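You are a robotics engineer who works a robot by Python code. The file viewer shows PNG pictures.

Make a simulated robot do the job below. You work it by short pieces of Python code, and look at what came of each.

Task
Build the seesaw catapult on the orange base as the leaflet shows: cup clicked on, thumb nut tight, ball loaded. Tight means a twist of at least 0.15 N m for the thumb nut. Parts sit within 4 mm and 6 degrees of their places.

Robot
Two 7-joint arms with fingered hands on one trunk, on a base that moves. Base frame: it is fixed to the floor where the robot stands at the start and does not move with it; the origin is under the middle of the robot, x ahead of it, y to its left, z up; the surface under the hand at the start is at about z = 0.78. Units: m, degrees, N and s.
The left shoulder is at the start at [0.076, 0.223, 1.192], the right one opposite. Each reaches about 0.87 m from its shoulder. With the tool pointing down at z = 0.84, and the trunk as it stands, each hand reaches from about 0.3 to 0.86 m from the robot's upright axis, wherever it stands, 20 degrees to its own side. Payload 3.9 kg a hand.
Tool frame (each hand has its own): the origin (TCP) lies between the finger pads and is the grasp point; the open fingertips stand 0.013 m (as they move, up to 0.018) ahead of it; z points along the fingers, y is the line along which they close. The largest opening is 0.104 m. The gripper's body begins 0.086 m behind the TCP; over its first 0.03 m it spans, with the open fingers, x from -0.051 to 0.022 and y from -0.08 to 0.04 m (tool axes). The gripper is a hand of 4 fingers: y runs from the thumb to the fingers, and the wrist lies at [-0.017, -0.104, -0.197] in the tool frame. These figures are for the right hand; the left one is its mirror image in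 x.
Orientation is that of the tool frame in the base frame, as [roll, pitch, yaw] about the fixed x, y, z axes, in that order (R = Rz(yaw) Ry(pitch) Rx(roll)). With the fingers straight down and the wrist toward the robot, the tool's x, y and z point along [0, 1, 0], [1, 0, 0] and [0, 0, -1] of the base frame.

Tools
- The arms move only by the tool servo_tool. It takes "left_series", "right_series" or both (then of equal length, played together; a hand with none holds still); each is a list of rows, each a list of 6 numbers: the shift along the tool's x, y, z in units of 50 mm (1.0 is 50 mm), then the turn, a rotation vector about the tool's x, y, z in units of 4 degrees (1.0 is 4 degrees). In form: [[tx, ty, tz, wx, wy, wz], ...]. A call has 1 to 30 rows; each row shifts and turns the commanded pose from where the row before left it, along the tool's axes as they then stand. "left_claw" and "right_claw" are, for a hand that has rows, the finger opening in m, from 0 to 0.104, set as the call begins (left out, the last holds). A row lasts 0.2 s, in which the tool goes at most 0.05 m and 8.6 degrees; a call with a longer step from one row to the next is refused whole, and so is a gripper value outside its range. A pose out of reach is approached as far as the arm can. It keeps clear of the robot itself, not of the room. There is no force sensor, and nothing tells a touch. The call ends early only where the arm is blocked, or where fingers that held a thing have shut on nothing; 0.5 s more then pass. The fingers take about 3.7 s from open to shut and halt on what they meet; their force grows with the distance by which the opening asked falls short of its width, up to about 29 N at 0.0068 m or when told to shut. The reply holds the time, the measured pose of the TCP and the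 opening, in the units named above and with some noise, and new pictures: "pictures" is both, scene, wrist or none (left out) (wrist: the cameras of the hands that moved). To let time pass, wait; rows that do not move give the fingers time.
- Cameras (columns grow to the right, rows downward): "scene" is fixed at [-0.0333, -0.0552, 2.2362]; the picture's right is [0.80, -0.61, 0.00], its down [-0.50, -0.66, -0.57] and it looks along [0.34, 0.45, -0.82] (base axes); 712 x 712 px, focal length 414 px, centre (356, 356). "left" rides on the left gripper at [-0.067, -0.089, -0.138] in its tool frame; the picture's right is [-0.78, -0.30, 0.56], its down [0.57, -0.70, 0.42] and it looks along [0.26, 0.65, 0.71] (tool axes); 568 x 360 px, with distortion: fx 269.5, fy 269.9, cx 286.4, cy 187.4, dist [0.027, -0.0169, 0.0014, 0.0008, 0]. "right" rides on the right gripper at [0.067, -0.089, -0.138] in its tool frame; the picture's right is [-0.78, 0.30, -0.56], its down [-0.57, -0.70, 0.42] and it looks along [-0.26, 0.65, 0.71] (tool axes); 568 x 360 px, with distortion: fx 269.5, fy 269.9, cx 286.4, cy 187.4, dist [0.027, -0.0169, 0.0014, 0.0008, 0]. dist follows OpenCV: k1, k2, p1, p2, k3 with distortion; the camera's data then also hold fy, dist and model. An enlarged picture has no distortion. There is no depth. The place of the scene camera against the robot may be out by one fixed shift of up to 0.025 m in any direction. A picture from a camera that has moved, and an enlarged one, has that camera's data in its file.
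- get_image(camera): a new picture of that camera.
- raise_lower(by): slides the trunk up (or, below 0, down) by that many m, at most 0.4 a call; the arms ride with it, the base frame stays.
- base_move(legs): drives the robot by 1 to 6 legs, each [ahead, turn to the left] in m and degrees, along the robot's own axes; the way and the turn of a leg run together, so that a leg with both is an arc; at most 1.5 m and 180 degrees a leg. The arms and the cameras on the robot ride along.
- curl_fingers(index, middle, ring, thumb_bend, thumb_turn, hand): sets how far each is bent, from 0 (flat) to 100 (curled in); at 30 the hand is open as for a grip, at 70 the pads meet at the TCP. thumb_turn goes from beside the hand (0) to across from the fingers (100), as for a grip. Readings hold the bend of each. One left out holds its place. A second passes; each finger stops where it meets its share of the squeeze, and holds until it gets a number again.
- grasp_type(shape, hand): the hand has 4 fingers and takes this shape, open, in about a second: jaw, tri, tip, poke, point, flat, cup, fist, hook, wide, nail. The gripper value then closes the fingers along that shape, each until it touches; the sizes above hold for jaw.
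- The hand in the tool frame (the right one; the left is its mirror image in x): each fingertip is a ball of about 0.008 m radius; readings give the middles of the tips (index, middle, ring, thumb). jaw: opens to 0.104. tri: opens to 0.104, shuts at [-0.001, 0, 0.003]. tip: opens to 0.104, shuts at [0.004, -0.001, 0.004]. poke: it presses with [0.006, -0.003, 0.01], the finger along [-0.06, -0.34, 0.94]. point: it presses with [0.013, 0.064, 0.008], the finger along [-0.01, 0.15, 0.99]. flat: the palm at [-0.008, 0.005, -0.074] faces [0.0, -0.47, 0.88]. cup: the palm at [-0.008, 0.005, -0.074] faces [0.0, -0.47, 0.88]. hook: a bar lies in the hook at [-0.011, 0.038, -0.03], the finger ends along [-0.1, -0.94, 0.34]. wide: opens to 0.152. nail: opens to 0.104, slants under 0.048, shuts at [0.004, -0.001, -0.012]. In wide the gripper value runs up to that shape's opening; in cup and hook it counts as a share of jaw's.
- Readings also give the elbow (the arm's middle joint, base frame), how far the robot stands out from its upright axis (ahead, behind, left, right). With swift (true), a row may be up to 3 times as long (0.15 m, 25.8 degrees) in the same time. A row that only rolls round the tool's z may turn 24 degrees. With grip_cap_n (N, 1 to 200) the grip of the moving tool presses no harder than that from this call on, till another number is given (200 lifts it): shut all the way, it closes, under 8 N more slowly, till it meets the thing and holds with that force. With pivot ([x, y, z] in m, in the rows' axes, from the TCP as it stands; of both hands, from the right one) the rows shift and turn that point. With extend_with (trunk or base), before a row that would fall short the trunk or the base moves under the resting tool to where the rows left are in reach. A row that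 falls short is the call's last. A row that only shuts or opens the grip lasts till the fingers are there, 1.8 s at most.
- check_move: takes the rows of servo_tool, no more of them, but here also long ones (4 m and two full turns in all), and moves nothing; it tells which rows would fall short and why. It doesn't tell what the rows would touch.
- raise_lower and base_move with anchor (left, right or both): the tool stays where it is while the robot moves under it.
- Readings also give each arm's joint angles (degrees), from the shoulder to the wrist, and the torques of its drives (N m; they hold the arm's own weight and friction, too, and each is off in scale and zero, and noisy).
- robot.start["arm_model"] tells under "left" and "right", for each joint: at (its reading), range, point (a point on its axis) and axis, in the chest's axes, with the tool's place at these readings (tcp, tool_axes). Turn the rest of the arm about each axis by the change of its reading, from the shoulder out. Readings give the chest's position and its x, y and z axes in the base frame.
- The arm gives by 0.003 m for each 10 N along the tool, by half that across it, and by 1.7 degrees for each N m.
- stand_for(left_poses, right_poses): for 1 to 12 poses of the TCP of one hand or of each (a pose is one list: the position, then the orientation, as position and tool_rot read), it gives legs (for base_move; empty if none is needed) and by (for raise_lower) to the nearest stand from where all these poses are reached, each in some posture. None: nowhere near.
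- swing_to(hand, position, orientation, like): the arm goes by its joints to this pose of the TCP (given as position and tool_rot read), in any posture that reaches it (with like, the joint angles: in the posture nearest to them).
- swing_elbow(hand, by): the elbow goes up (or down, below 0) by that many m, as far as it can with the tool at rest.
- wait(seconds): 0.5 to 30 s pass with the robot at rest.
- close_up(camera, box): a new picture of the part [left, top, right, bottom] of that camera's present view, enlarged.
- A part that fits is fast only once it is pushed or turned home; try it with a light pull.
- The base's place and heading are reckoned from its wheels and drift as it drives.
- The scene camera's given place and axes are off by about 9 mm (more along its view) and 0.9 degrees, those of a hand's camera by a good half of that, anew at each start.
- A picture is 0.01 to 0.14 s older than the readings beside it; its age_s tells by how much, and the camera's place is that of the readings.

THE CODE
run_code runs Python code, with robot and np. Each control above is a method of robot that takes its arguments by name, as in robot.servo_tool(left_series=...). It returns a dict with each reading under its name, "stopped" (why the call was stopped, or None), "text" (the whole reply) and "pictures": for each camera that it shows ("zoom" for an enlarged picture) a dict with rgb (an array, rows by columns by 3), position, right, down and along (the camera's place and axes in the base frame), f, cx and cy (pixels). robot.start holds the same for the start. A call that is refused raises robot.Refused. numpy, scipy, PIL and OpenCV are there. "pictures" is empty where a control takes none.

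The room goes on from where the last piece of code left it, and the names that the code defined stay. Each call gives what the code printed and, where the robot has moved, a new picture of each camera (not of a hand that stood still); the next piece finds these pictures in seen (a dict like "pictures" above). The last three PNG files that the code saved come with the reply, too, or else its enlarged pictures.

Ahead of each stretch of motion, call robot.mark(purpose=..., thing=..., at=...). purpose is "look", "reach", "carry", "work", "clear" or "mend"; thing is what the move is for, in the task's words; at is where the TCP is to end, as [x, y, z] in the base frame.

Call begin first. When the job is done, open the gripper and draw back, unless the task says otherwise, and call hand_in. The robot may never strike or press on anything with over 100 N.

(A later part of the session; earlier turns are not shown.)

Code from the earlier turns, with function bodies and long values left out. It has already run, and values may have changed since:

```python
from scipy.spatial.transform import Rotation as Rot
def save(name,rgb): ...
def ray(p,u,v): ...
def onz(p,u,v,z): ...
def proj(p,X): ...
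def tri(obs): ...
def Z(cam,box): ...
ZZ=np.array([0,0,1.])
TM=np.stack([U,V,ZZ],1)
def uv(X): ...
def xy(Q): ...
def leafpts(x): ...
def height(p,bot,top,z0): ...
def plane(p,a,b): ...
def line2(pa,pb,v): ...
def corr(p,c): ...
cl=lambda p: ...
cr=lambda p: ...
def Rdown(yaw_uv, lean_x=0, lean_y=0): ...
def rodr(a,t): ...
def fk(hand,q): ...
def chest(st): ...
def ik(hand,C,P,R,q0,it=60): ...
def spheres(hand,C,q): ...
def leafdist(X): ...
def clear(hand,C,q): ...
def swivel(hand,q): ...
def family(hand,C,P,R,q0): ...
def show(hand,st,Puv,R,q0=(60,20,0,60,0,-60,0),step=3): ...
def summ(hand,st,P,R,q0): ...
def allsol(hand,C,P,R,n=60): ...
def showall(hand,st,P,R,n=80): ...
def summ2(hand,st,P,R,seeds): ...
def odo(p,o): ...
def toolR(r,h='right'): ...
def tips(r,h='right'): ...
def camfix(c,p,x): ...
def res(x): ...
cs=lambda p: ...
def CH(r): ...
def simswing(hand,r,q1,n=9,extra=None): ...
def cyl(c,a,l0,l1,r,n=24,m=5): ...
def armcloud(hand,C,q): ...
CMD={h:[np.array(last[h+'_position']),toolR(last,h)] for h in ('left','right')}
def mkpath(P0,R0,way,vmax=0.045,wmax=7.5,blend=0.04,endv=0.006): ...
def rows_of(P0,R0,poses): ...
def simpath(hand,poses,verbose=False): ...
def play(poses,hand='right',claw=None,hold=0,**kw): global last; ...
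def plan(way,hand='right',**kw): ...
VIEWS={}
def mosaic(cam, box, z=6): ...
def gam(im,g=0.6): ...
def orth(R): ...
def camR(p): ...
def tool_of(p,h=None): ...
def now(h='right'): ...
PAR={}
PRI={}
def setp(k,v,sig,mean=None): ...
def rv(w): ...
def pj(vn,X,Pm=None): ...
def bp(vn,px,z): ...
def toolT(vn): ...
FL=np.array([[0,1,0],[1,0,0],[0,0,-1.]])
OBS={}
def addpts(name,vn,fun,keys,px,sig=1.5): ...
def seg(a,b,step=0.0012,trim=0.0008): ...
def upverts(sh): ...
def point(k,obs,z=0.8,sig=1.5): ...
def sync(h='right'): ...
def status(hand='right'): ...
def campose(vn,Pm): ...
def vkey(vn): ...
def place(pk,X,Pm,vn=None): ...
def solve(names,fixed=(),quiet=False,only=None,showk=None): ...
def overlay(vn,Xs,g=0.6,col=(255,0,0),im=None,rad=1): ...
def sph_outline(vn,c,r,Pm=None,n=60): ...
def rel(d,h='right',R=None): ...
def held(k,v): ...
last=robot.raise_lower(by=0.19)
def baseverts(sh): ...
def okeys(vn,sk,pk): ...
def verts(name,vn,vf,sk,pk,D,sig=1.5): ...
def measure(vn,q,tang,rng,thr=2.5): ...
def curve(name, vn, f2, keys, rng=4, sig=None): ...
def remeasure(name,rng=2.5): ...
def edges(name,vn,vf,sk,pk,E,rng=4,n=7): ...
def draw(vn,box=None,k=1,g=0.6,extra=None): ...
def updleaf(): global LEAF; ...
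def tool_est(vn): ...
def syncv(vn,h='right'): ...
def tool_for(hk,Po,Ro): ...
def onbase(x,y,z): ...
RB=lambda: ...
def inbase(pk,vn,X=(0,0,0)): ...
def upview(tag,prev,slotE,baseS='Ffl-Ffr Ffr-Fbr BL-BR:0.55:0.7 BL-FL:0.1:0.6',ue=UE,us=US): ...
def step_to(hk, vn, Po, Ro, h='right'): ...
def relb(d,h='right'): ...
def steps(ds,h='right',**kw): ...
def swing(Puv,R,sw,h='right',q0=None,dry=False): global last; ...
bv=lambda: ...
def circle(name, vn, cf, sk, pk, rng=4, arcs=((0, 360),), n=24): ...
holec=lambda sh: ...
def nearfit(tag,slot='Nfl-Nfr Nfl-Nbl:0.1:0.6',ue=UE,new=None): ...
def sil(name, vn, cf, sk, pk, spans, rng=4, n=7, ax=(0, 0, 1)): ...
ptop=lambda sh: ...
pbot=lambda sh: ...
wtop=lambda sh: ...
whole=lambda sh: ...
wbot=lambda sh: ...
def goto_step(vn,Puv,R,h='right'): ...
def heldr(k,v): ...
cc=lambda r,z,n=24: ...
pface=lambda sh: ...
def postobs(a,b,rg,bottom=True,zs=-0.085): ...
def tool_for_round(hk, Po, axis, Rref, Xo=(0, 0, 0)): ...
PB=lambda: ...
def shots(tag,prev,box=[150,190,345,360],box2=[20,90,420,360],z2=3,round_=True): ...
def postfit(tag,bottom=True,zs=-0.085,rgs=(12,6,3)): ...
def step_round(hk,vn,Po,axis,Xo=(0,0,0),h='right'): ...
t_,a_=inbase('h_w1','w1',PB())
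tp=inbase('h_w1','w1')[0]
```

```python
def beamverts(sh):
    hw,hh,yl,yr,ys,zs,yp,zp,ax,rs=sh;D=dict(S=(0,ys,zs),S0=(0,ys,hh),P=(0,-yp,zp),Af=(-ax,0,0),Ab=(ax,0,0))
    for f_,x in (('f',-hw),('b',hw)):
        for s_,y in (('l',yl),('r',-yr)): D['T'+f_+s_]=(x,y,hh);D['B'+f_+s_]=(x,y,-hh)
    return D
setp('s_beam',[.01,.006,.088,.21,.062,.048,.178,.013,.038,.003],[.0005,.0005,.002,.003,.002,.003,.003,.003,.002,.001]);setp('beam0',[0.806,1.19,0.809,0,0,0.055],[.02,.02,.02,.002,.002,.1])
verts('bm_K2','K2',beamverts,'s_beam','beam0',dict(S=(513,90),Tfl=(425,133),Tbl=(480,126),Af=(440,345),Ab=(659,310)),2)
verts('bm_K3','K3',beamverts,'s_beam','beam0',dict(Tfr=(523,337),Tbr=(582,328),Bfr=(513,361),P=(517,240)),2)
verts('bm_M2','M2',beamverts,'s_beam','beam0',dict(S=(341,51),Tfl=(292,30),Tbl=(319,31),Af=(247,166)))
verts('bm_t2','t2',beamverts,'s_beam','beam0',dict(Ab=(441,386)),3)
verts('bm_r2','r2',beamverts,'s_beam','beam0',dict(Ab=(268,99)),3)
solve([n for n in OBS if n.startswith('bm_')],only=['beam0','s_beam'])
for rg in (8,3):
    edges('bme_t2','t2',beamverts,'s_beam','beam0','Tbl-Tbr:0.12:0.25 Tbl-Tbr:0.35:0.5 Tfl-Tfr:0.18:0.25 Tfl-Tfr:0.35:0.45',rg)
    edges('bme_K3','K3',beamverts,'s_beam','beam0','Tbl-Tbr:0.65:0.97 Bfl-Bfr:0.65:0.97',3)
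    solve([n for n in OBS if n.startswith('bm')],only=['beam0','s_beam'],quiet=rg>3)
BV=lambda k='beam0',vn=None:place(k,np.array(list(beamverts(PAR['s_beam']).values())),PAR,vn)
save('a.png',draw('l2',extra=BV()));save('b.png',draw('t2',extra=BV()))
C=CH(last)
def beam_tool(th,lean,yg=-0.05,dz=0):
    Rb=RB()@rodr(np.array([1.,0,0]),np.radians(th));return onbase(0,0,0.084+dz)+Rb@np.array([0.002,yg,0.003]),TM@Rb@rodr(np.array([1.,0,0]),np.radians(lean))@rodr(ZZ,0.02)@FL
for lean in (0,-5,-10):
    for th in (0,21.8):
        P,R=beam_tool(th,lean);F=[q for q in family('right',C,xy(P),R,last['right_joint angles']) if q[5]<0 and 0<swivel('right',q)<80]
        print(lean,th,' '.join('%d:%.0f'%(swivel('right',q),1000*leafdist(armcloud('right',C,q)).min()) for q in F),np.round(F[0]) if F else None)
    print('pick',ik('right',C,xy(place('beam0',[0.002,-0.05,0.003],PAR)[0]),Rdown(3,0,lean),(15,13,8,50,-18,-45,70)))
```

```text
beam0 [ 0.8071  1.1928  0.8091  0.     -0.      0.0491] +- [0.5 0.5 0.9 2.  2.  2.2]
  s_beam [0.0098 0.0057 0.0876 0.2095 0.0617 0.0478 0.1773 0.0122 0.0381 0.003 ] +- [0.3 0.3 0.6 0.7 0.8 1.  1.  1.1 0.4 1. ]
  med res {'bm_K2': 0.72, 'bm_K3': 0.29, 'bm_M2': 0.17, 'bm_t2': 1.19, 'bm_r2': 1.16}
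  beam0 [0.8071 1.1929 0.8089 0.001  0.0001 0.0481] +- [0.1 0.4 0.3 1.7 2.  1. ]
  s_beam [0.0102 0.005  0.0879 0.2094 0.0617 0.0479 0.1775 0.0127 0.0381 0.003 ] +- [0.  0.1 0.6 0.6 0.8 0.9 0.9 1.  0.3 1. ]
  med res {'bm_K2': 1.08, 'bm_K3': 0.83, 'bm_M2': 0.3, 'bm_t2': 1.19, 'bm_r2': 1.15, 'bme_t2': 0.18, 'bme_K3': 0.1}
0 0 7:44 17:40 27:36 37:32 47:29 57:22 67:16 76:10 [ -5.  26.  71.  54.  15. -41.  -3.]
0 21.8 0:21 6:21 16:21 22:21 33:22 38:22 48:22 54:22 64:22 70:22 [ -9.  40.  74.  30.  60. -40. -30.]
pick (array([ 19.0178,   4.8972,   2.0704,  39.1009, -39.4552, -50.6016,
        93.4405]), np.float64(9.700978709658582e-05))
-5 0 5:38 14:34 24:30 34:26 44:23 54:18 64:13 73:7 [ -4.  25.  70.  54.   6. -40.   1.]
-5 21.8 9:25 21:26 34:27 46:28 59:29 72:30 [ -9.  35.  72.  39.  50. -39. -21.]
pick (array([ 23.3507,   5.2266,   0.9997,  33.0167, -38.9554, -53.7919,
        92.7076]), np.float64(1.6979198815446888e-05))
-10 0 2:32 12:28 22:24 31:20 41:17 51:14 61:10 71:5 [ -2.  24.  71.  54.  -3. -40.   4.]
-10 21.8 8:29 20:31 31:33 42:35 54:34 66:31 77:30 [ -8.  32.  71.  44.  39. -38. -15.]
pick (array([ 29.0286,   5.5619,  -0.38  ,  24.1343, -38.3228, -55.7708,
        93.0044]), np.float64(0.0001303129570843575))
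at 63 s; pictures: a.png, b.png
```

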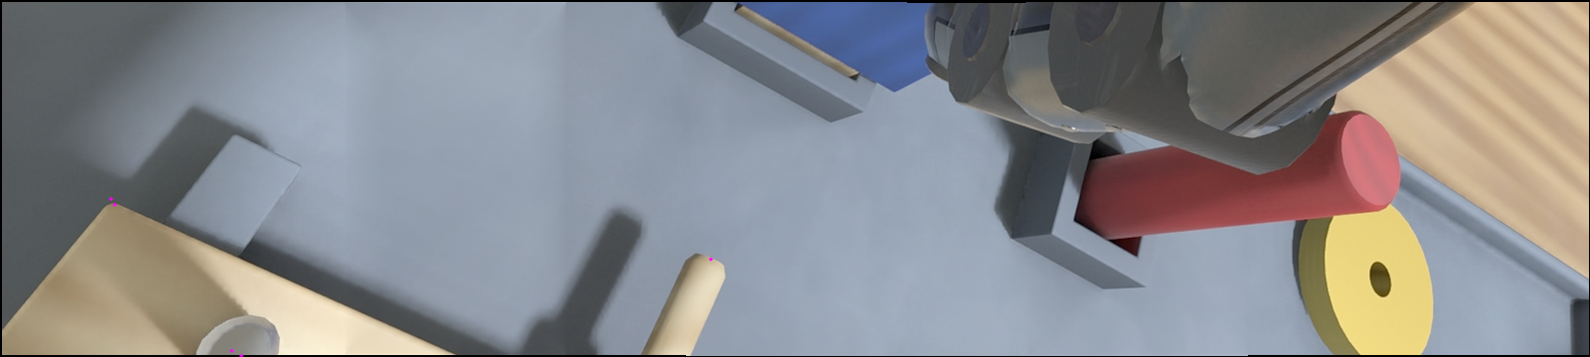

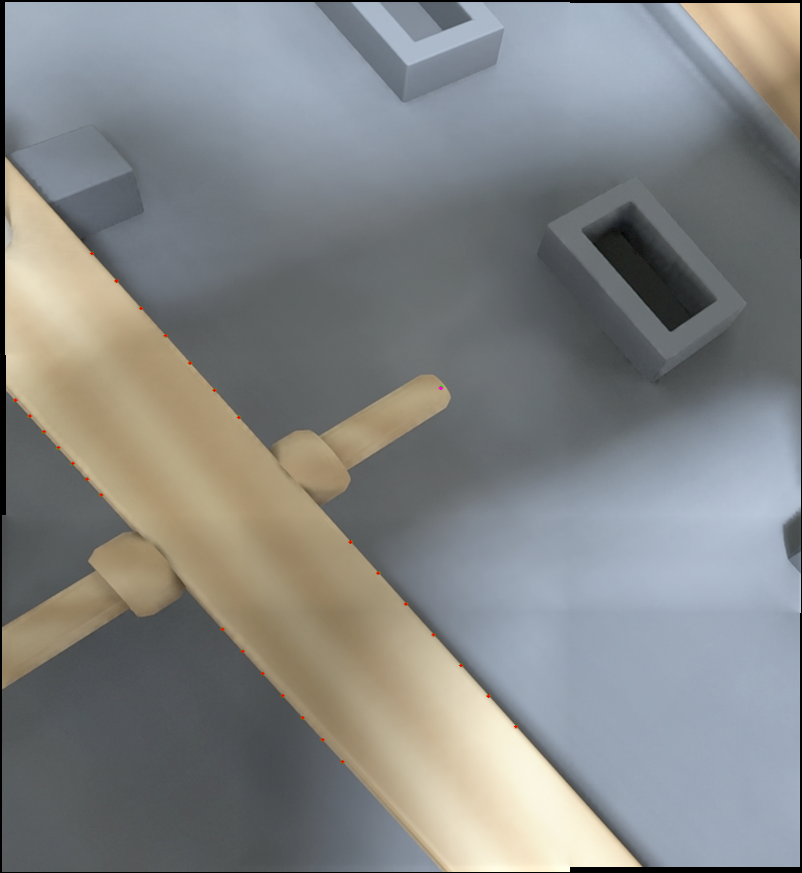

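```python
OBS.pop('bme_t2');OBS.pop('bme_K3');solve([n for n in OBS if n.startswith('bm_')],only=['beam0','s_beam'],quiet=True)
robot.mark(purpose='clear',thing='red post',at=list(xy([1.067,0.70,0.94])))
P0=uv(CMD['right'][0]);R_=CMD['right'][1]
pp=[(xy(P0+[0,0,z]),R_) for z in (0.001,0.002,0.002,0.008,0.02,0.04)]
Pg=place('beam0',[0.001,-0.05,0.003],PAR)[0];Rg=Rdown(3.3)
pq=mkpath(*pp[-1],[(xy(P0+[0,0.03,0.09]),R_),(xy([1.01,0.93,1.01]),Rdown(12)),(xy(Pg+[0.01,-0.01,0.09]),Rg),(xy(Pg+[0,0,0.04]),Rg)],blend=0.03)
simpath('right',pp+pq);print(robot.check_move(right_series=rows_of(*CMD['right'],pp+pq))['text'])
play(pp,claw=0.03)
robot.mark(purpose='reach',thing='beam',at=list(xy(Pg)))
play(pq,claw=0.04);status()
VIEWS['y1']=mosaic('right',[60,130,400,360],3.3);save('a.png',draw('y1',extra=BV()))
VIEWS['y3']=mosaic('scene',[540,300,658,418]);save('b.png',draw('y3',[150,200,510,560],2))
```

```text
sim: n 23 min clear [0.025 0.077 0.183 0.028] err 0.0002 q [ 15.   2.   7.  54. -40. -57.  83.] sw -4
every row is in reach
right fingertips at the last pose, as now bent (base frame): [[1.27, 0.625, 0.849], [1.259, 0.609, 0.849], [1.24, 0.597, 0.917], [1.243, 0.629, 0.851]]
t 68.6 stop None uv [0.8111 1.1421 0.8517] dev mm [ 0.6 -0.8 -0.5] deg [-0.24 -0.07  0.01] open 0.0399
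  q [ 13.1  12.1 -11.6  56.  -25.2 -61.7  91.7] sw 15 chest z 1.4419 clear [0.227 0.333 0.183] 0.237 tq [11.59, 3.91, 1.26, 7.66, -1.12, 0.06, 0.18]
  tips [[0.0091, 0.0286, 0.004], [-0.01, 0.0276, 0.0036], [-0.0302, -0.0066, -0.0541], [-0.0001, -0.0276, 0.0033]]
at 69 s; pictures: scene, right, a.png, b.png
```

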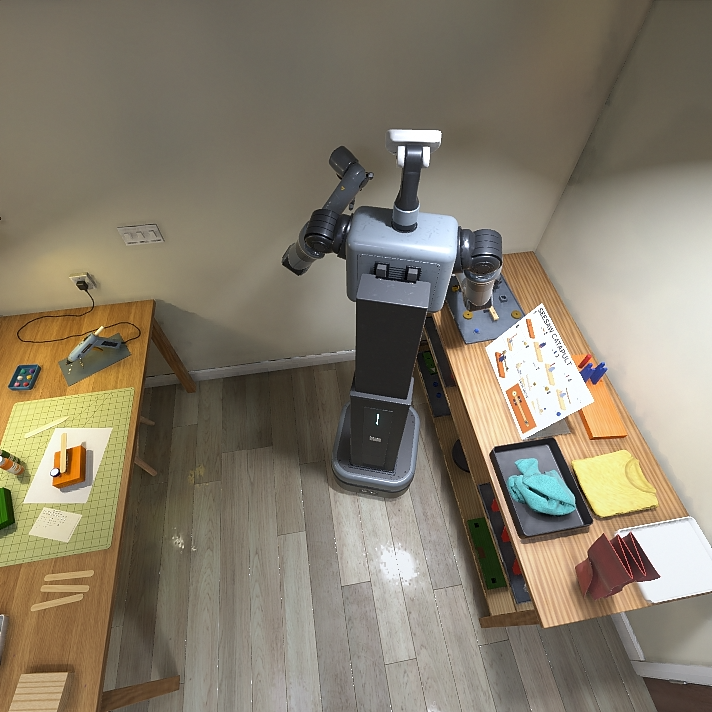

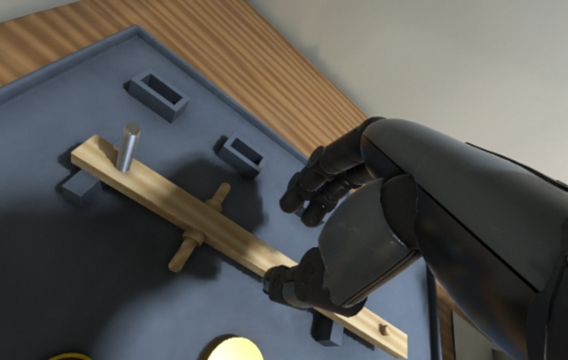

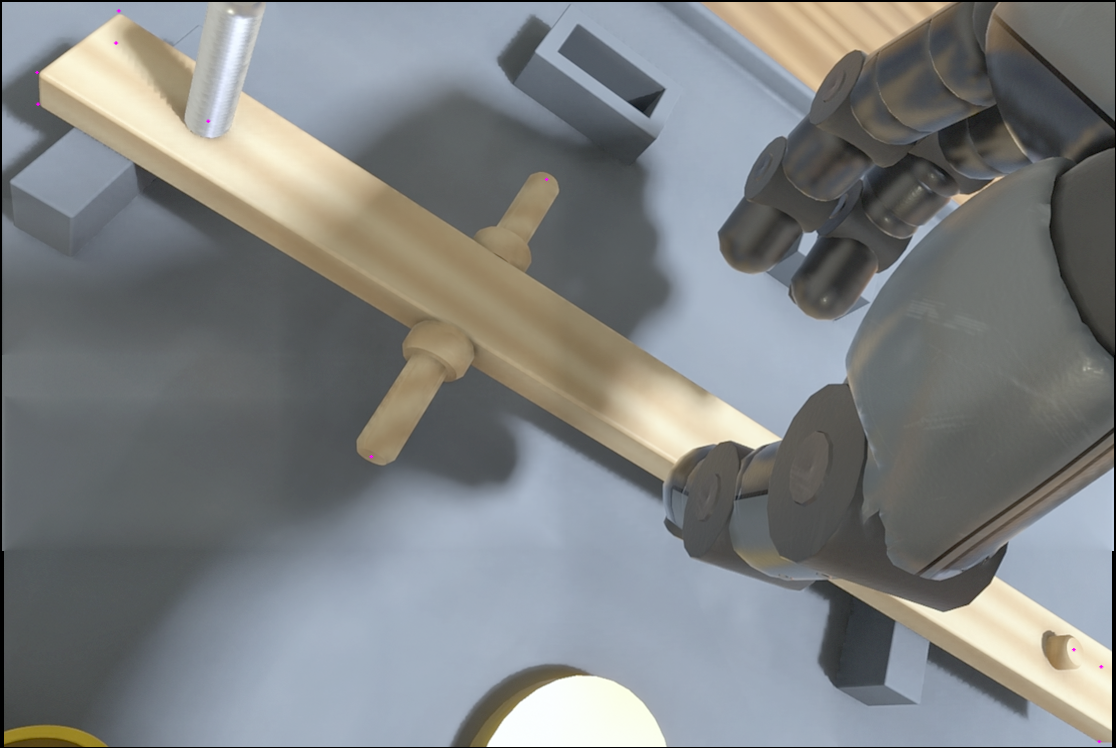

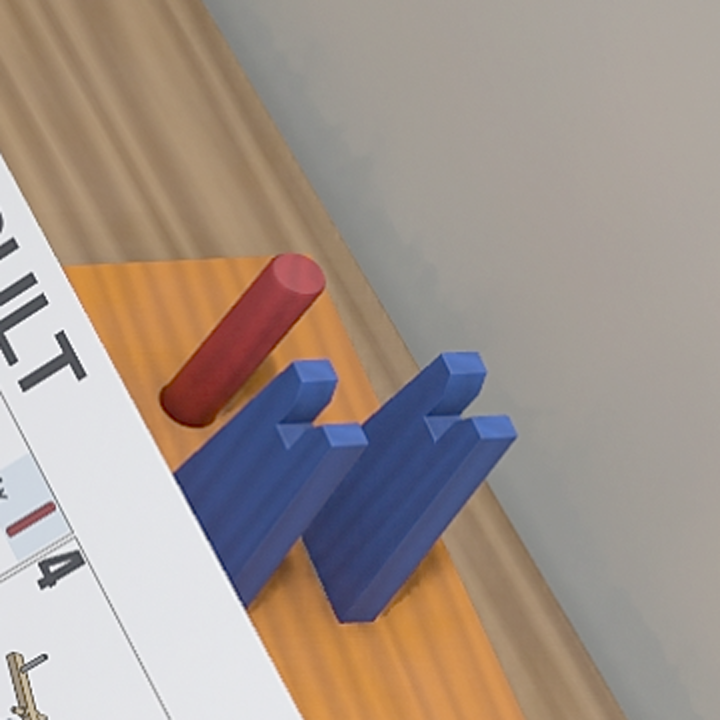

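```python
VIEWS['y2']=mosaic('right',[60,112,250,280],5.5);VIEWS['y4']=mosaic('right',[335,300,429,360],6);VIEWS['y5']=mosaic('right',[30,310,270,360],4)
PAR['s_beam'][9]=0.0039;PRI['s_beam'][0][9]=0.004
studc=lambda sh:((0,sh[4],0),sh[9]);axc=lambda sh:((0,0,0),0.00395)
def beamobs(vn,pk,rg,E='Tbl-Tbr:0.02:0.06 Tbl-Tbr:0.15:0.24 Tbl-Tbr:0.33:0.36 Bfl-Bfr:0.02:0.24 Bfl-Bfr:0.34:0.42 Tfl-Tbl Tfl-Bfl',axs=[(1,-0.035,-0.021),(-1,-0.035,-0.021),(1,0.023,0.035),(-1,0.023,0.035)],st=(0.01,0.043)):
    N=['bme_'+vn];edges(N[0],vn,beamverts,'s_beam',pk,E,rg,n=5)
    if st: N.append('bms_'+vn);sil(N[-1],vn,studc,'s_beam',pk,[(1,*st),(-1,*st)],rg)
    if axs: N.append('bma_'+vn);sil(N[-1],vn,axc,'s_beam',pk,axs,rg,n=5,ax=(1,0,0))
    return N
for rg in (10,5,3):
    beamobs('y2','beam0',rg);edges('bme_y4','y4',beamverts,'s_beam','beam0','Tbl-Tbr:0.88:0.98 Bfl-Bfr:0.78:0.97 Tfr-Tbr',rg)
    solve(list(OBS),showk=['beam0','s_beam',vkey('y1')],quiet=rg>3)
save('a.png',draw('y2',extra=BV()));save('b.png',draw('y4',k=2,extra=BV()))
print(tool_est('y1')[0],uv(CMD['right'][0]))
```

```text
beam0 [ 0.807   1.1927  0.8092  0.0002 -0.0001  0.0484] +- [0.7 0.6 1.  1.5 1.9 1.7]
  s_beam [0.0097 0.0058 0.0874 0.2094 0.0618 0.0478 0.1773 0.0124 0.0381 0.004 ] +- [0.1 0.1 0.3 0.4 0.2 0.8 0.9 1.1 0.4 0. ]
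  v_r68.6 [ 0.0001  0.0001  0.0001 -0.     -0.0001  0.0004] +- [0.5 0.5 0.6 1.3 1.4 1.2]
  med res {'k_0': 3.85, 'k_1': 4.29, 'k_2': 2.34, 'k_3': 2.18, 'p_w3_d2': 3.67, 'bm_K3': 0.2, 'bm_M2': 0.21, 'bm_t2': 0.67, 'bm_r2': 0.64, 'bme_y2': 0.16, 'bms_y2': 0.22, 'bma_y2': 0.59, 'bme_y4': 0.1}
[0.8112 1.1422 0.8518] [0.8105 1.1429 0.8521]
at 69 s; pictures: a.png, b.png
```

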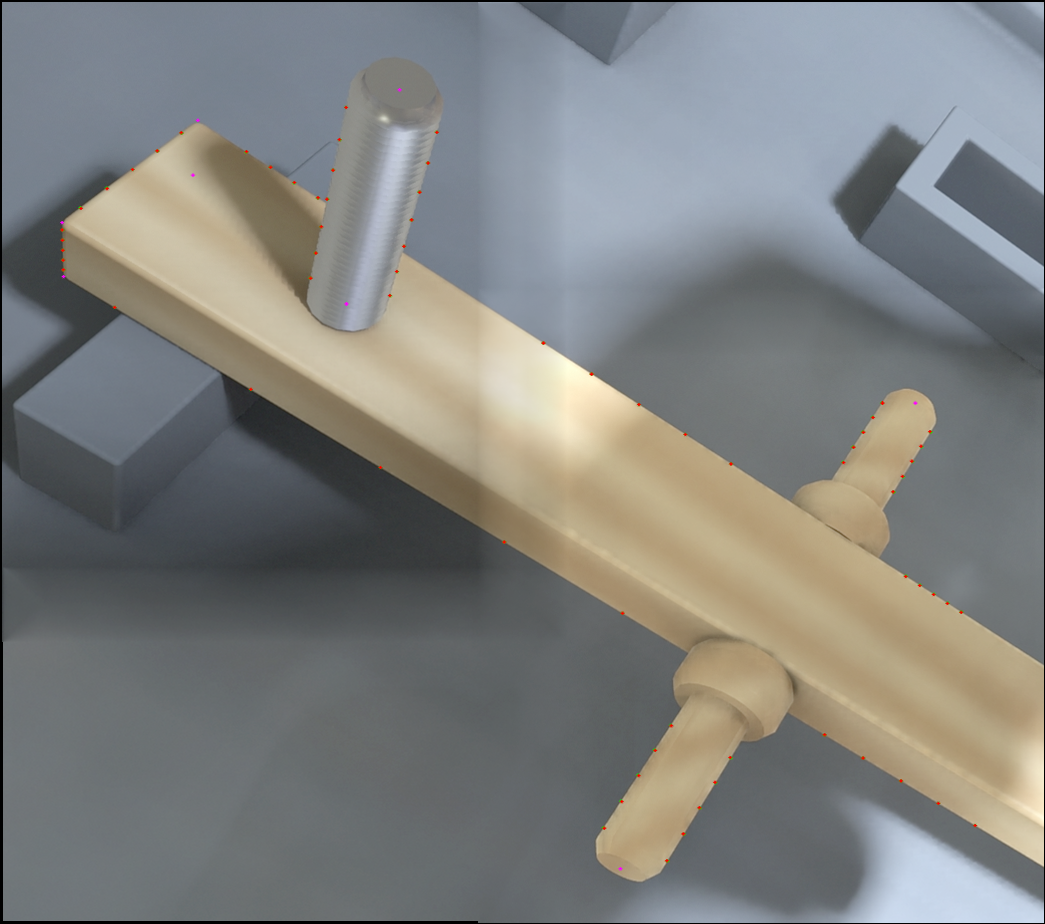

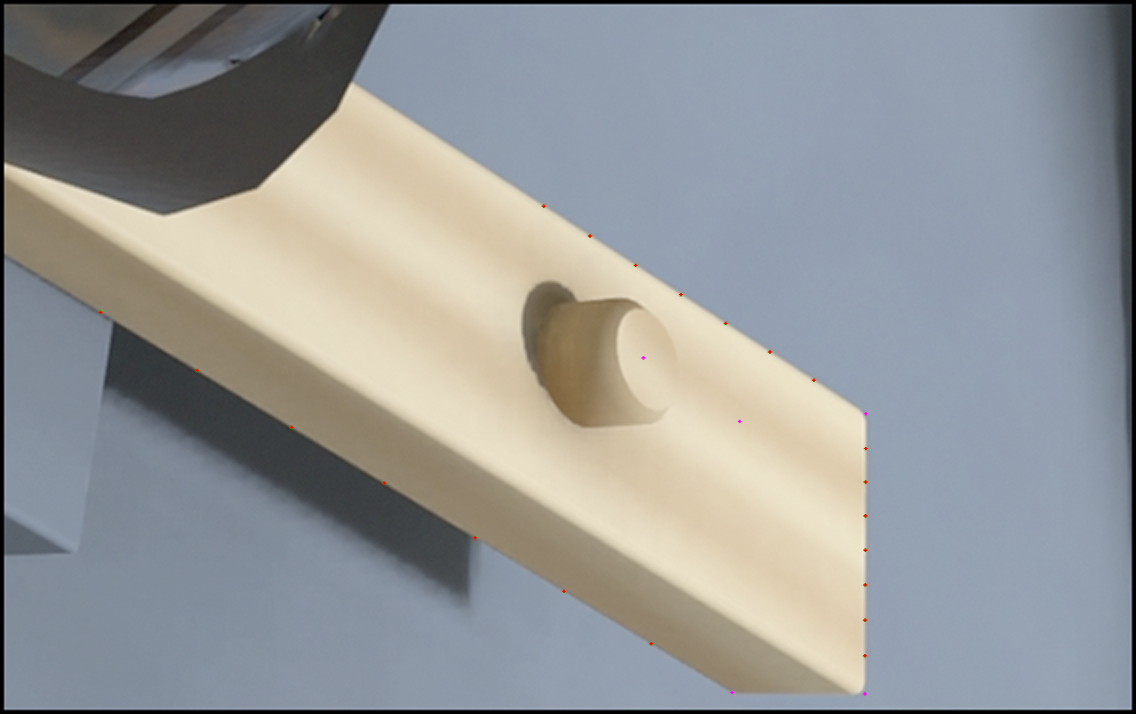

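```python
verts('bm_y2','y2',beamverts,'s_beam','beam0',dict(S=(398,84.5)));verts('bm_y4','y4',beamverts,'s_beam','beam0',dict(P=(323.5,179.5)))
solve(list(OBS),showk=['beam0','s_beam'])
Pg=place('beam0',[0.001,-0.05,0.003],PAR)[0]
pp=plan([goto_step('y1',Pg,Rg)],vmax=0.02);play(pp,claw=0.034);status()
VIEWS['z1']=mosaic('right',[90,50,330,270],4.5)
for rg in (10,3): solve(beamobs('z1','beam0',rg),only=[vkey('z1')],quiet=True)
print('tcp-beam',1000*(tool_est('z1')[0]-Pg));save('a.png',draw('z1'))
VIEWS['z2']=mosaic('right',[10,280,330,360],3.5);save('b.png',draw('z2',g=1))
```

```text
beam0 [ 0.8069  1.1927  0.8092  0.     -0.0002  0.0484] +- [0.7 0.6 1.  1.5 1.9 1.7]
  s_beam [0.0097 0.0058 0.0874 0.2093 0.0618 0.0485 0.1775 0.0125 0.0381 0.004 ] +- [0.1 0.1 0.3 0.4 0.2 0.3 0.5 0.4 0.4 0. ]
  med res {'k_0': 3.91, 'k_1': 4.36, 'k_2': 2.3, 'k_3': 2.13, 'p_w3_d2': 3.67, 'bm_t2': 0.72, 'bm_r2': 0.54, 'bme_y2': 0.18, 'bms_y2': 0.15, 'bma_y2': 0.58, 'bme_y4': 0.09, 'bm_y2': 1.32, 'bm_y4': 0.11}
t 69.7 stop None uv [0.8094 1.1428 0.8131] dev mm [-0.2 -0.7  0.5] deg [-0.14 -0.05 -0.1 ] open 0.0321
  q [ 17.5  11.3 -13.7  42.5 -26.9 -54.4  98.2] sw 14 chest z 1.4419 clear [0.227 0.334 0.183] 0.237 tq [12.3, 3.48, 0.7, 7.15, -1.06, -0.03, 0.17]
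  tips [[0.0088, 0.0237, 0.0043], [-0.0111, 0.0248, 0.0043], [-0.0302, -0.0066, -0.0541], [0.0001, -0.0247, 0.0032]]
tcp-beam [-0.4148 -0.5859  1.2164]
at 70 s; pictures: scene, right, a.png, b.png
```

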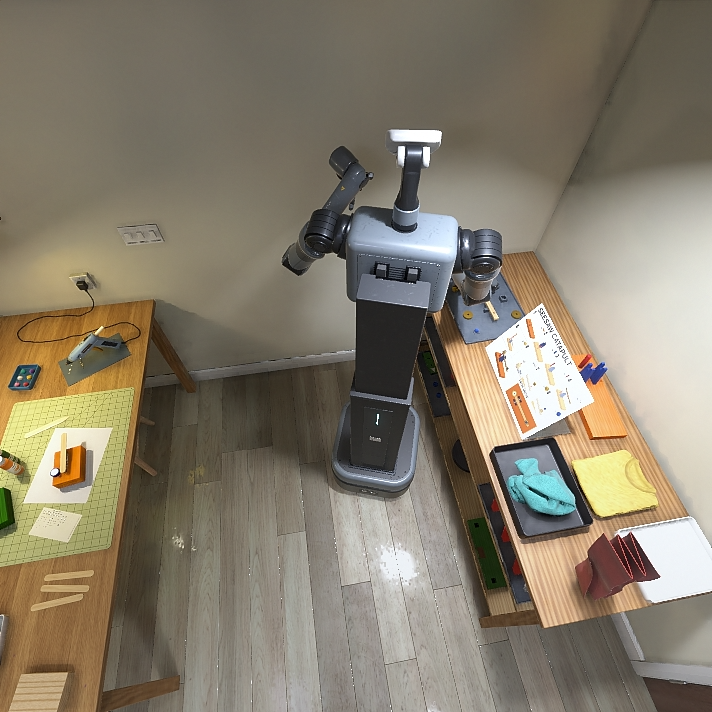

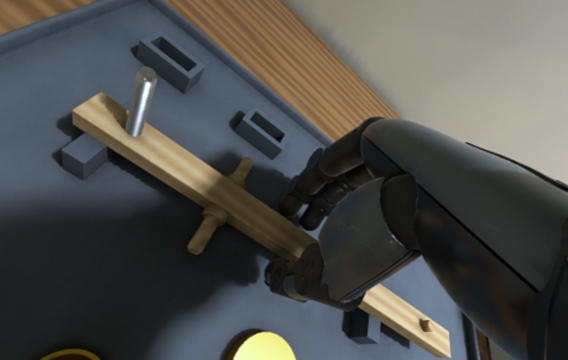

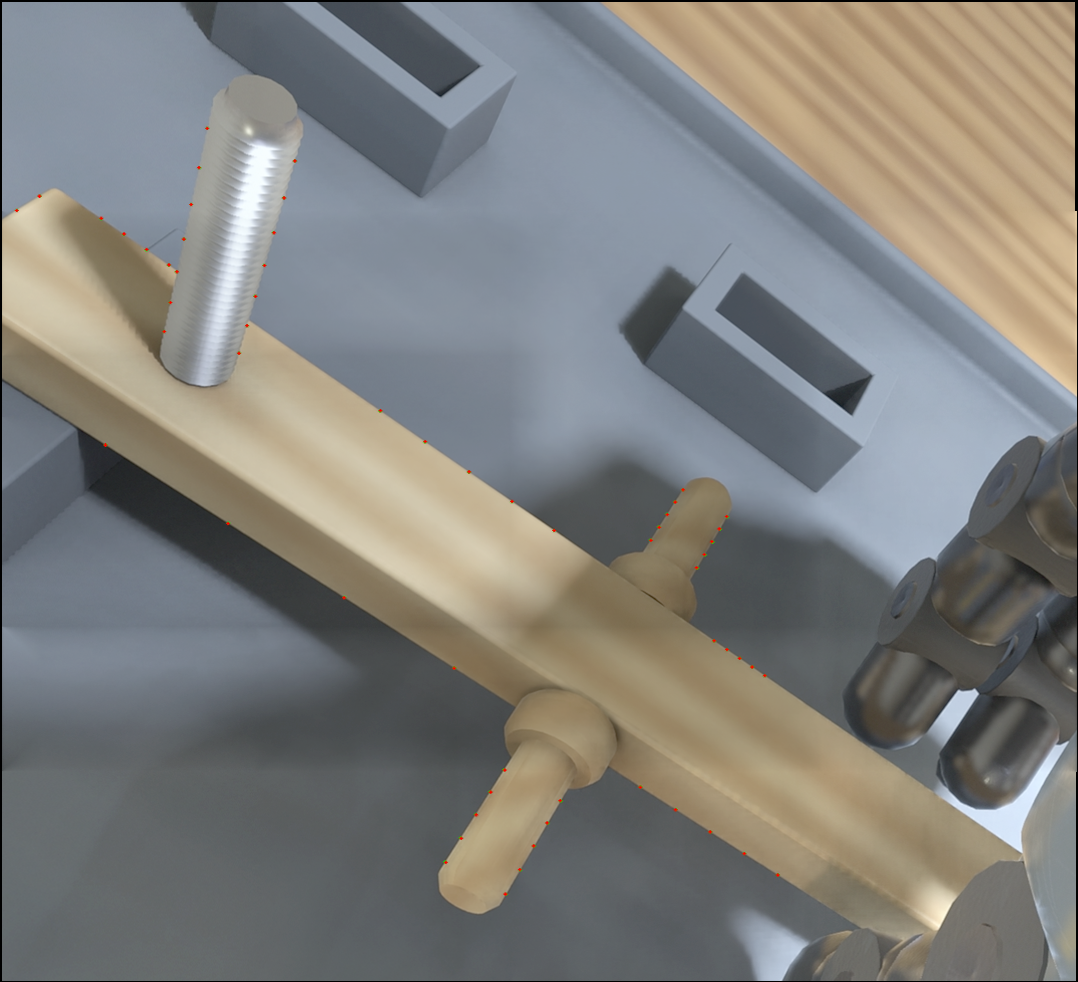

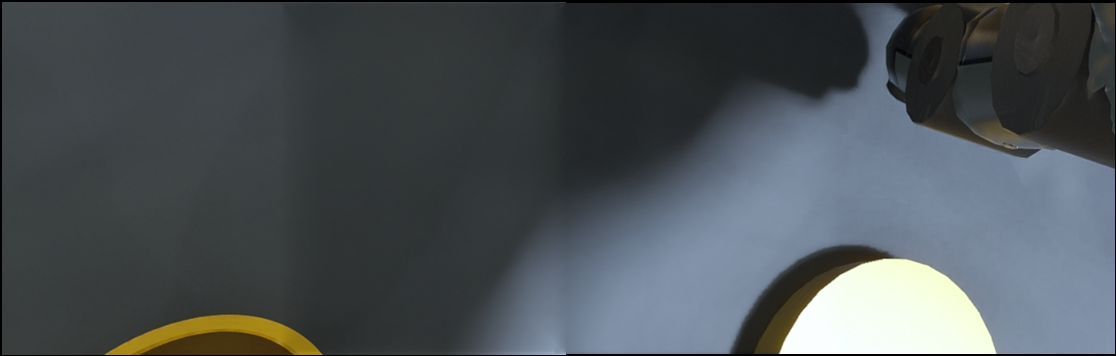

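```python
play(plan([rel((0,0,-0.0015))]),claw=0.0,hold=4,grip_cap_n=15);status()
robot.mark(purpose='carry',thing='beam',at=list(xy(onbase(0,-0.05,0.087))))
play(plan([rel((0.005,0,0.06))],vmax=0.02,endv=0.02));status()
def beamshots(tag,prev,sbox=[540,300,658,418]):
    a=tag+'1';VIEWS[a]=mosaic('right',[60,50,330,300],4);VIEWS[tag+'4']=mosaic('right',[360,285,470,360],5);VIEWS[tag+'3']=mosaic('scene',sbox);VIEWS[tag+'3']['hand']=a;held('h_'+a,prev);vkey(a);vkey(tag+'4')
beamshots('A',[-0.001,0.05,-0.003,0,0,-0.02],[450,225,568,343])
save('a.png',draw('A1',extra=BV('h_A1','A1')));save('b.png',draw('A4',extra=BV('h_A1','A1')))
```

```text
t 71.2 stop None uv [0.8112 1.1427 0.8113] dev mm [ 1.6 -0.8  0.2] deg [-0.21  0.   -0.01] open 0.0151
  q [ 18.   11.3 -13.8  41.4 -26.9 -53.8  98.6] sw 14 chest z 1.4419 clear [0.227 0.333 0.183] 0.237 tq [13.44, 3.8, 1.02, 6.59, -1.15, -0.03, 0.13]
  tips [[0.0079, 0.0154, 0.0041], [-0.0112, 0.0154, 0.005], [-0.0301, -0.0062, -0.0591], [-0.0001, -0.0155, 0.0033]]
t 72.4 stop None uv [0.8162 1.1432 0.8745] dev mm [ 1.6 -0.3  3.4] deg [-0.15  0.02 -0.04] open 0.015
  q [ 12.   12.2  -9.8  61.1 -24.7 -64.7  88.2] sw 15 chest z 1.4419 clear [0.228 0.328 0.183] 0.237 tq [13.11, 4.38, 1.38, 7.75, -1.33, 0.15, 0.17]
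  tips [[0.0079, 0.0154, 0.0041], [-0.0112, 0.0154, 0.005], [-0.0295, -0.0044, -0.0645], [-0.0001, -0.0155, 0.0033]]
at 72 s; pictures: scene, right, a.png, b.png
```

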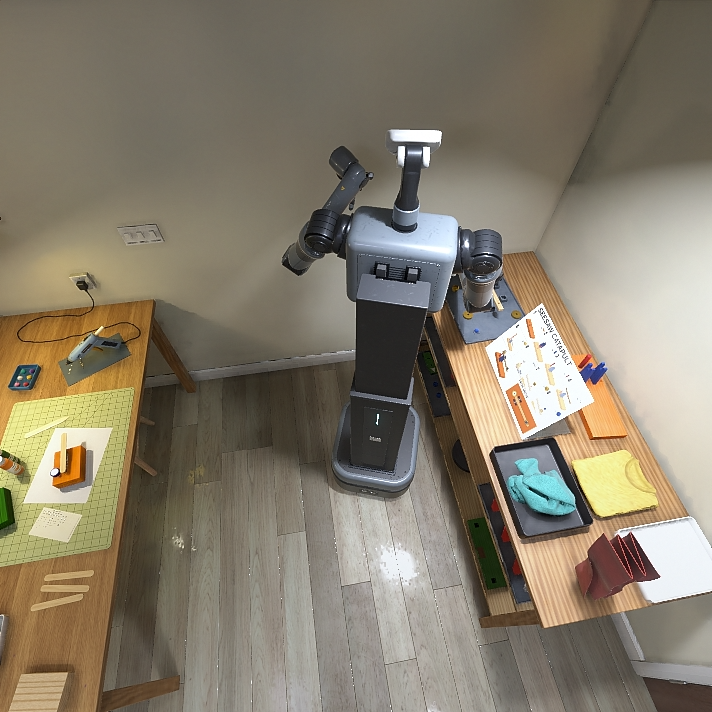

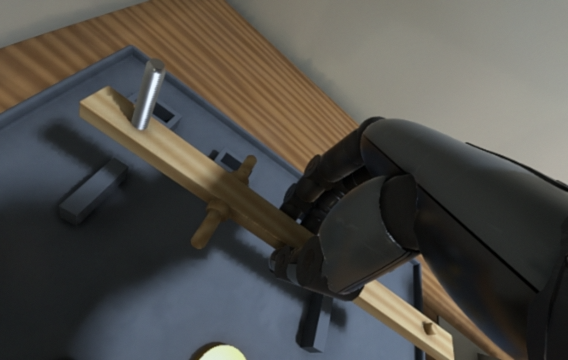

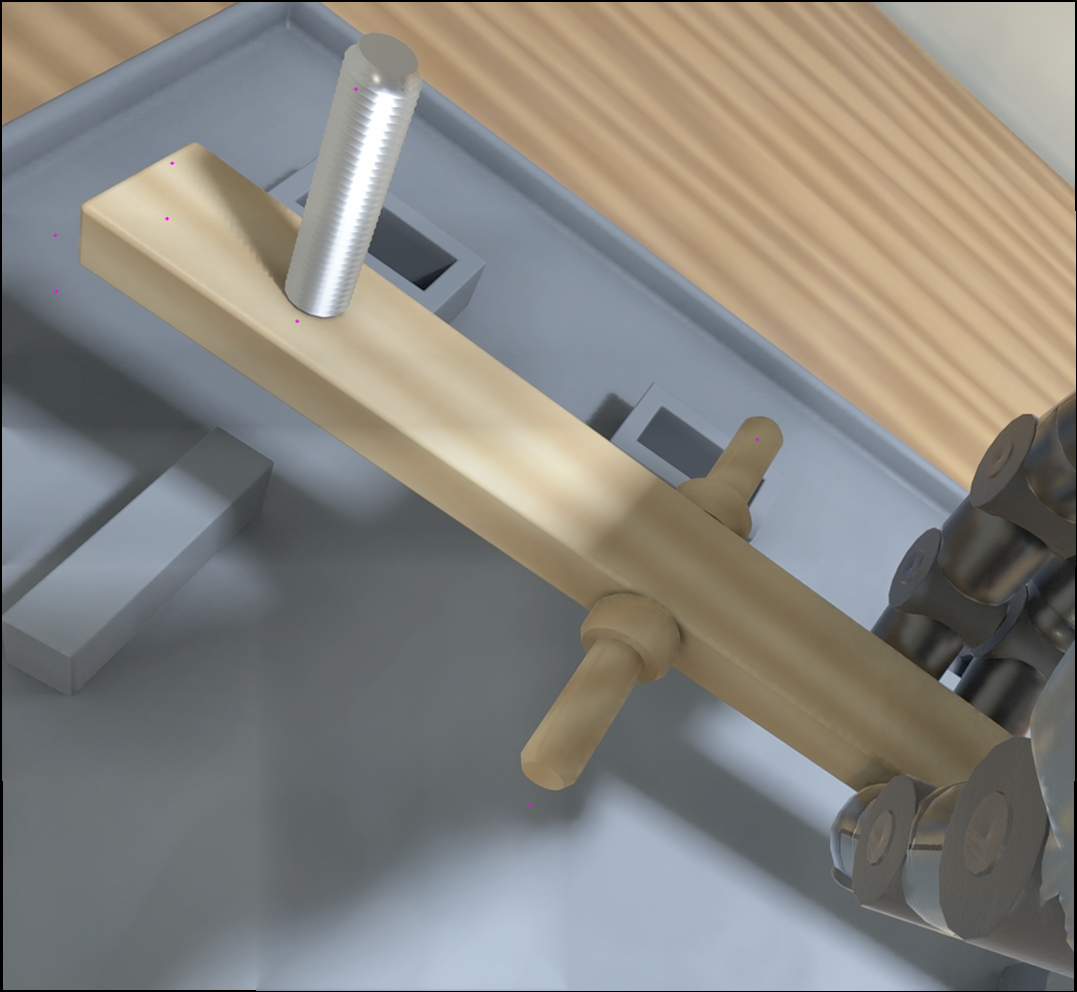

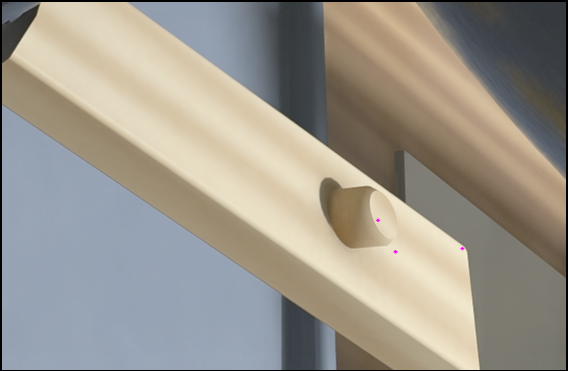

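```python
verts('bm_A1','A1',beamverts,'s_beam','h_A1',dict(S=(387,54),Tfl=(82,207),Tbl=(196,141),Bfl=(81,263),Af=(546,778)))
verts('bm_A4','A4',beamverts,'s_beam','h_A1',dict(P=(384,215),Tbr=(467,247)))
solve(['bm_A1','bm_A4'],only=['h_A1'],quiet=True);solve(beamobs('A1','h_A1',3)+['bm_A1','bm_A4'],only=['h_A1'])
tgt=tool_for('h_A1',onbase(0,0,0.114),RB())
pp=plan([((0.97,1.12,0.97),Rdown(3)),((1.04,0.92,1.0),Rdown(-2)),(tgt[0]+[0.005,0.09,0.06],tgt[1]),(tgt[0]+[0,0,0.035],tgt[1]),tgt],blend=0.03);simpath('right',pp)
print(robot.check_move(right_series=rows_of(*CMD['right'],pp))['text'])
play(pp);status()
beamshots('B',PAR['h_A1'])
UV_=lambda k:place(k,np.array([v for n,v in upverts(PAR['s_up']).items() if n[0] in 'BTIN']),PAR)
save('a.png',draw('B1',extra=np.vstack([BV('h_B1','B1'),bv()[:4],UV_('upN'),UV_('upF')])));save('b.png',draw('B3',[150,200,550,700],2))
```

```text
h_A1 [ 0.002   0.0502 -0.0015  0.0018  0.0306 -0.0353] +- [0.1 0.  0.1 0.8 3.7 0.6]
  med res {'bme_A1': 0.42, 'bms_A1': 0.15, 'bma_A1': 0.46, 'bm_A1': 1.36, 'bm_A4': 0.48}
sim: n 20 min clear [0.021 0.09  0.185 0.029] err 0.0002 q [-31.  35.  34.  66.  28. -32.  34.] sw 60
every row is in reach
right fingertips at the last pose, as now bent (base frame): [[1.222, 0.01, 0.921], [1.211, -0.006, 0.921], [1.182, -0.01, 0.989], [1.191, 0.019, 0.921]]
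t 76.9 stop None uv [1.0536 0.5809 0.9245] dev mm [-0.3  0.7 -0.1] deg [-0.13  0.05  0.12] open 0.015
  q [-31.3  34.8  34.2  66.5  28.  -32.6  34.7] sw 59 chest z 1.4416 clear [0.02  0.093 0.702] 0.029 tq [-2.21, 13.01, 6.02, 5.36, -1.02, 0.68, 0.23]
  tips [[0.0079, 0.0154, 0.0041], [-0.0112, 0.0154, 0.005], [-0.0295, -0.0044, -0.0645], [-0.0001, -0.0155, 0.0033]]
at 77 s; pictures: scene, right, a.png, b.png
```

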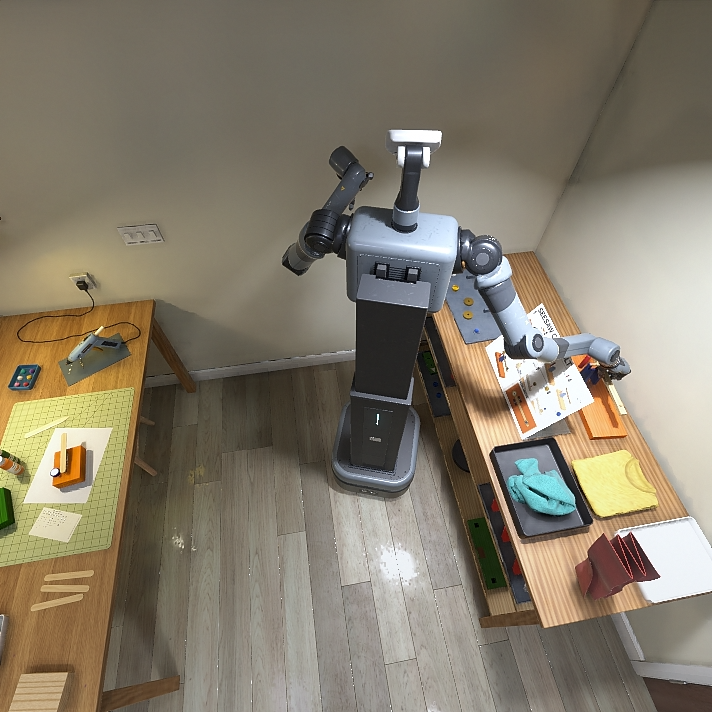

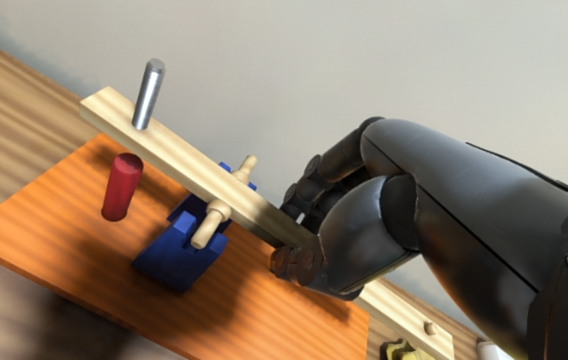

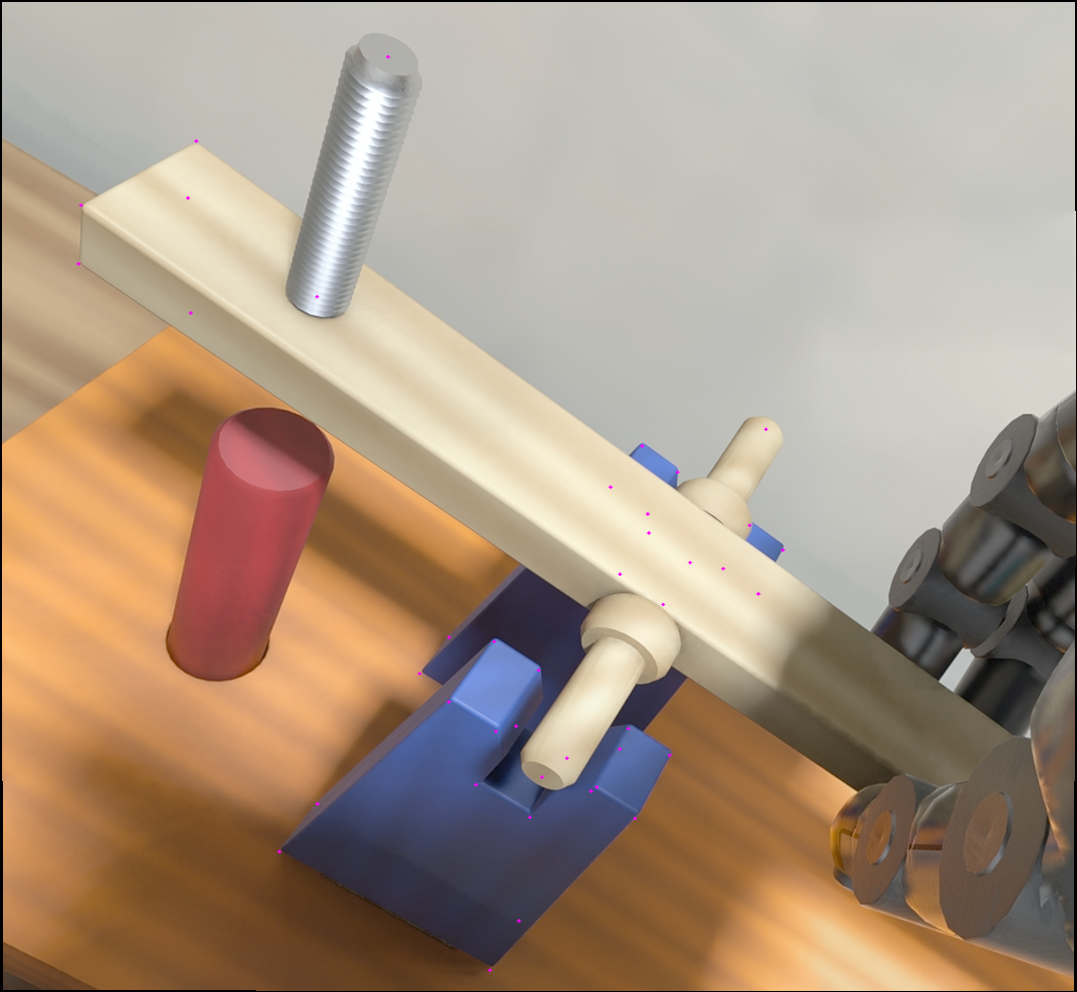

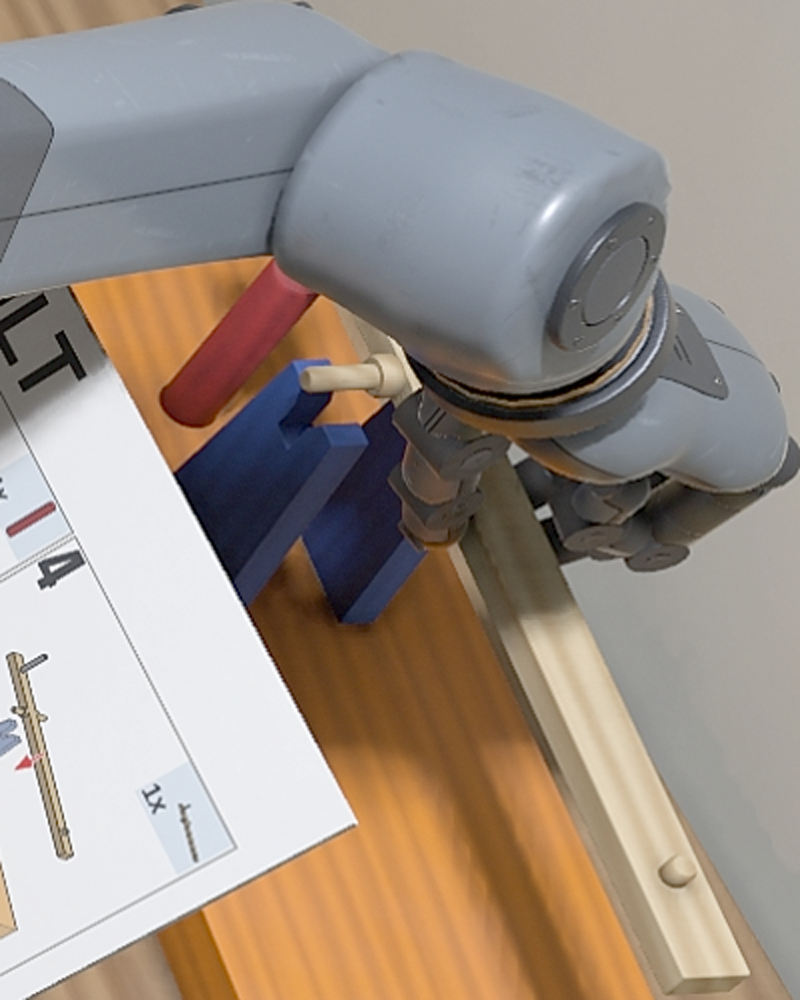

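```python
def fixobs(vn,rg,uN='Bfl-Tfl:0.05:0.9 Bfr-Tfr Bfl-Bfr:0.03:0.17 Bfl-Bfr:0.85:0.97 Tbl-Tfl Tfr-Tbr',be='FL-BL:0.55:0.85',hole=((120,250),)):
    N=[]
    if uN: N.append('uN_'+vn);edges(N[-1],vn,upverts,'s_up','upN',uN,rg)
    if be: N.append('be_'+vn);edges(N[-1],vn,baseverts,'s_base','base',be,rg)
    if hole: N.append('bh_'+vn);circle(N[-1],vn,holec,'s_base','base',min(rg,5),arcs=hole)
    return N
def beamfit(tag,rgs=(9,5,3),**kw):
    a=tag+'1';hk='h_'+a
    for rg in rgs:
        N=beamobs(a,hk,rg)+fixobs(a,rg,**kw)+['bme_'+tag+'4'];edges(N[-1],tag+'4',beamverts,'s_beam',hk,'Tbl-Tbr:0.8:0.98 Bfl-Bfr:0.78:0.92 Tfr-Tbr:0.4:0.9',rg)
        if rg<9: N.append('bme_'+tag+'3');edges(N[-1],tag+'3',beamverts,'s_beam',hk,'Tbl-Tbr:0.7:0.97 Bfl-Bfr:0.6:0.97',2.5)
        solve(N,only=[hk,vkey(a)],quiet=rg>3)
    print('axle',inbase(hk,a),'end',inbase(hk,a,(0,-0.2095,-0.006))[0]);save('a.png',draw(a));save('b.png',draw(tag+'3',[150,200,550,710],2))
beamfit('B',hole=None)
Xa=np.array([1.,0,0]);Rtilt=lambda th:RB()@rodr(Xa,np.radians(th))
for th,z in ((0,0.084),(8,0.094),(12,0.084),(21.5,0.084)):
    print(th,z);simpath('right',plan([step_to('h_B1','B1',onbase(0,0,z),Rtilt(th))]))
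```

```text
h_B1 [ 0.002   0.0502 -0.0016  0.0008  0.0344 -0.0363] +- [0.1 0.  0.1 0.6 4.5 0.6]
  v_r76.9 [-0.0003 -0.0002 -0.0007  0.0011  0.0001 -0.0011] +- [0.3 0.2 0.3 0.8 1.1 1.1]
  med res {'bme_B1': 0.48, 'bms_B1': 0.18, 'bma_B1': 0.4, 'uN_B1': 0.74, 'be_B1': 0.4, 'bme_B4': 0.08, 'bme_B3': 0.17}
axle (array([ -0.56,   0.52, 113.13]), array([ 0.06,  0.1 , -0.24])) end [  -1.46 -208.97  106.92]
0 0.084
step mm [  0.71  -0.6  -29.08] deg [-0.07 -0.1   0.24]
sim: n 3 min clear [0.004 0.093 0.694 0.012] err 0.0001 q [-27.  35.  32.  59.  29. -28.  32.] sw 58
8 0.094
step mm [  0.74  -0.34 -26.09] deg [ 7.89 -0.96  0.23]
sim: n 4 min clear [0.016 0.093 0.7   0.023] err 0.0002 q [-30.  38.  31.  58.  47. -24.  24.] sw 65
12 0.084
step mm [  0.79   0.16 -39.57] deg [11.86 -1.39  0.23]
sim: n 4 min clear [0.015 0.093 0.698 0.022] err 0.0001 q [-29.  40.  29.  53.  62. -20.  14.] sw 71
21.5 0.084
step mm [  1.01   2.29 -47.62] deg [21.31 -2.42  0.22]
sim: n 6 min clear [0.014 0.093 0.687 0.016] err 0.0002 q [-23.  43.  37.  39.  96. -26. -22.] sw 73
at 77 s; pictures: a.png, b.png
```

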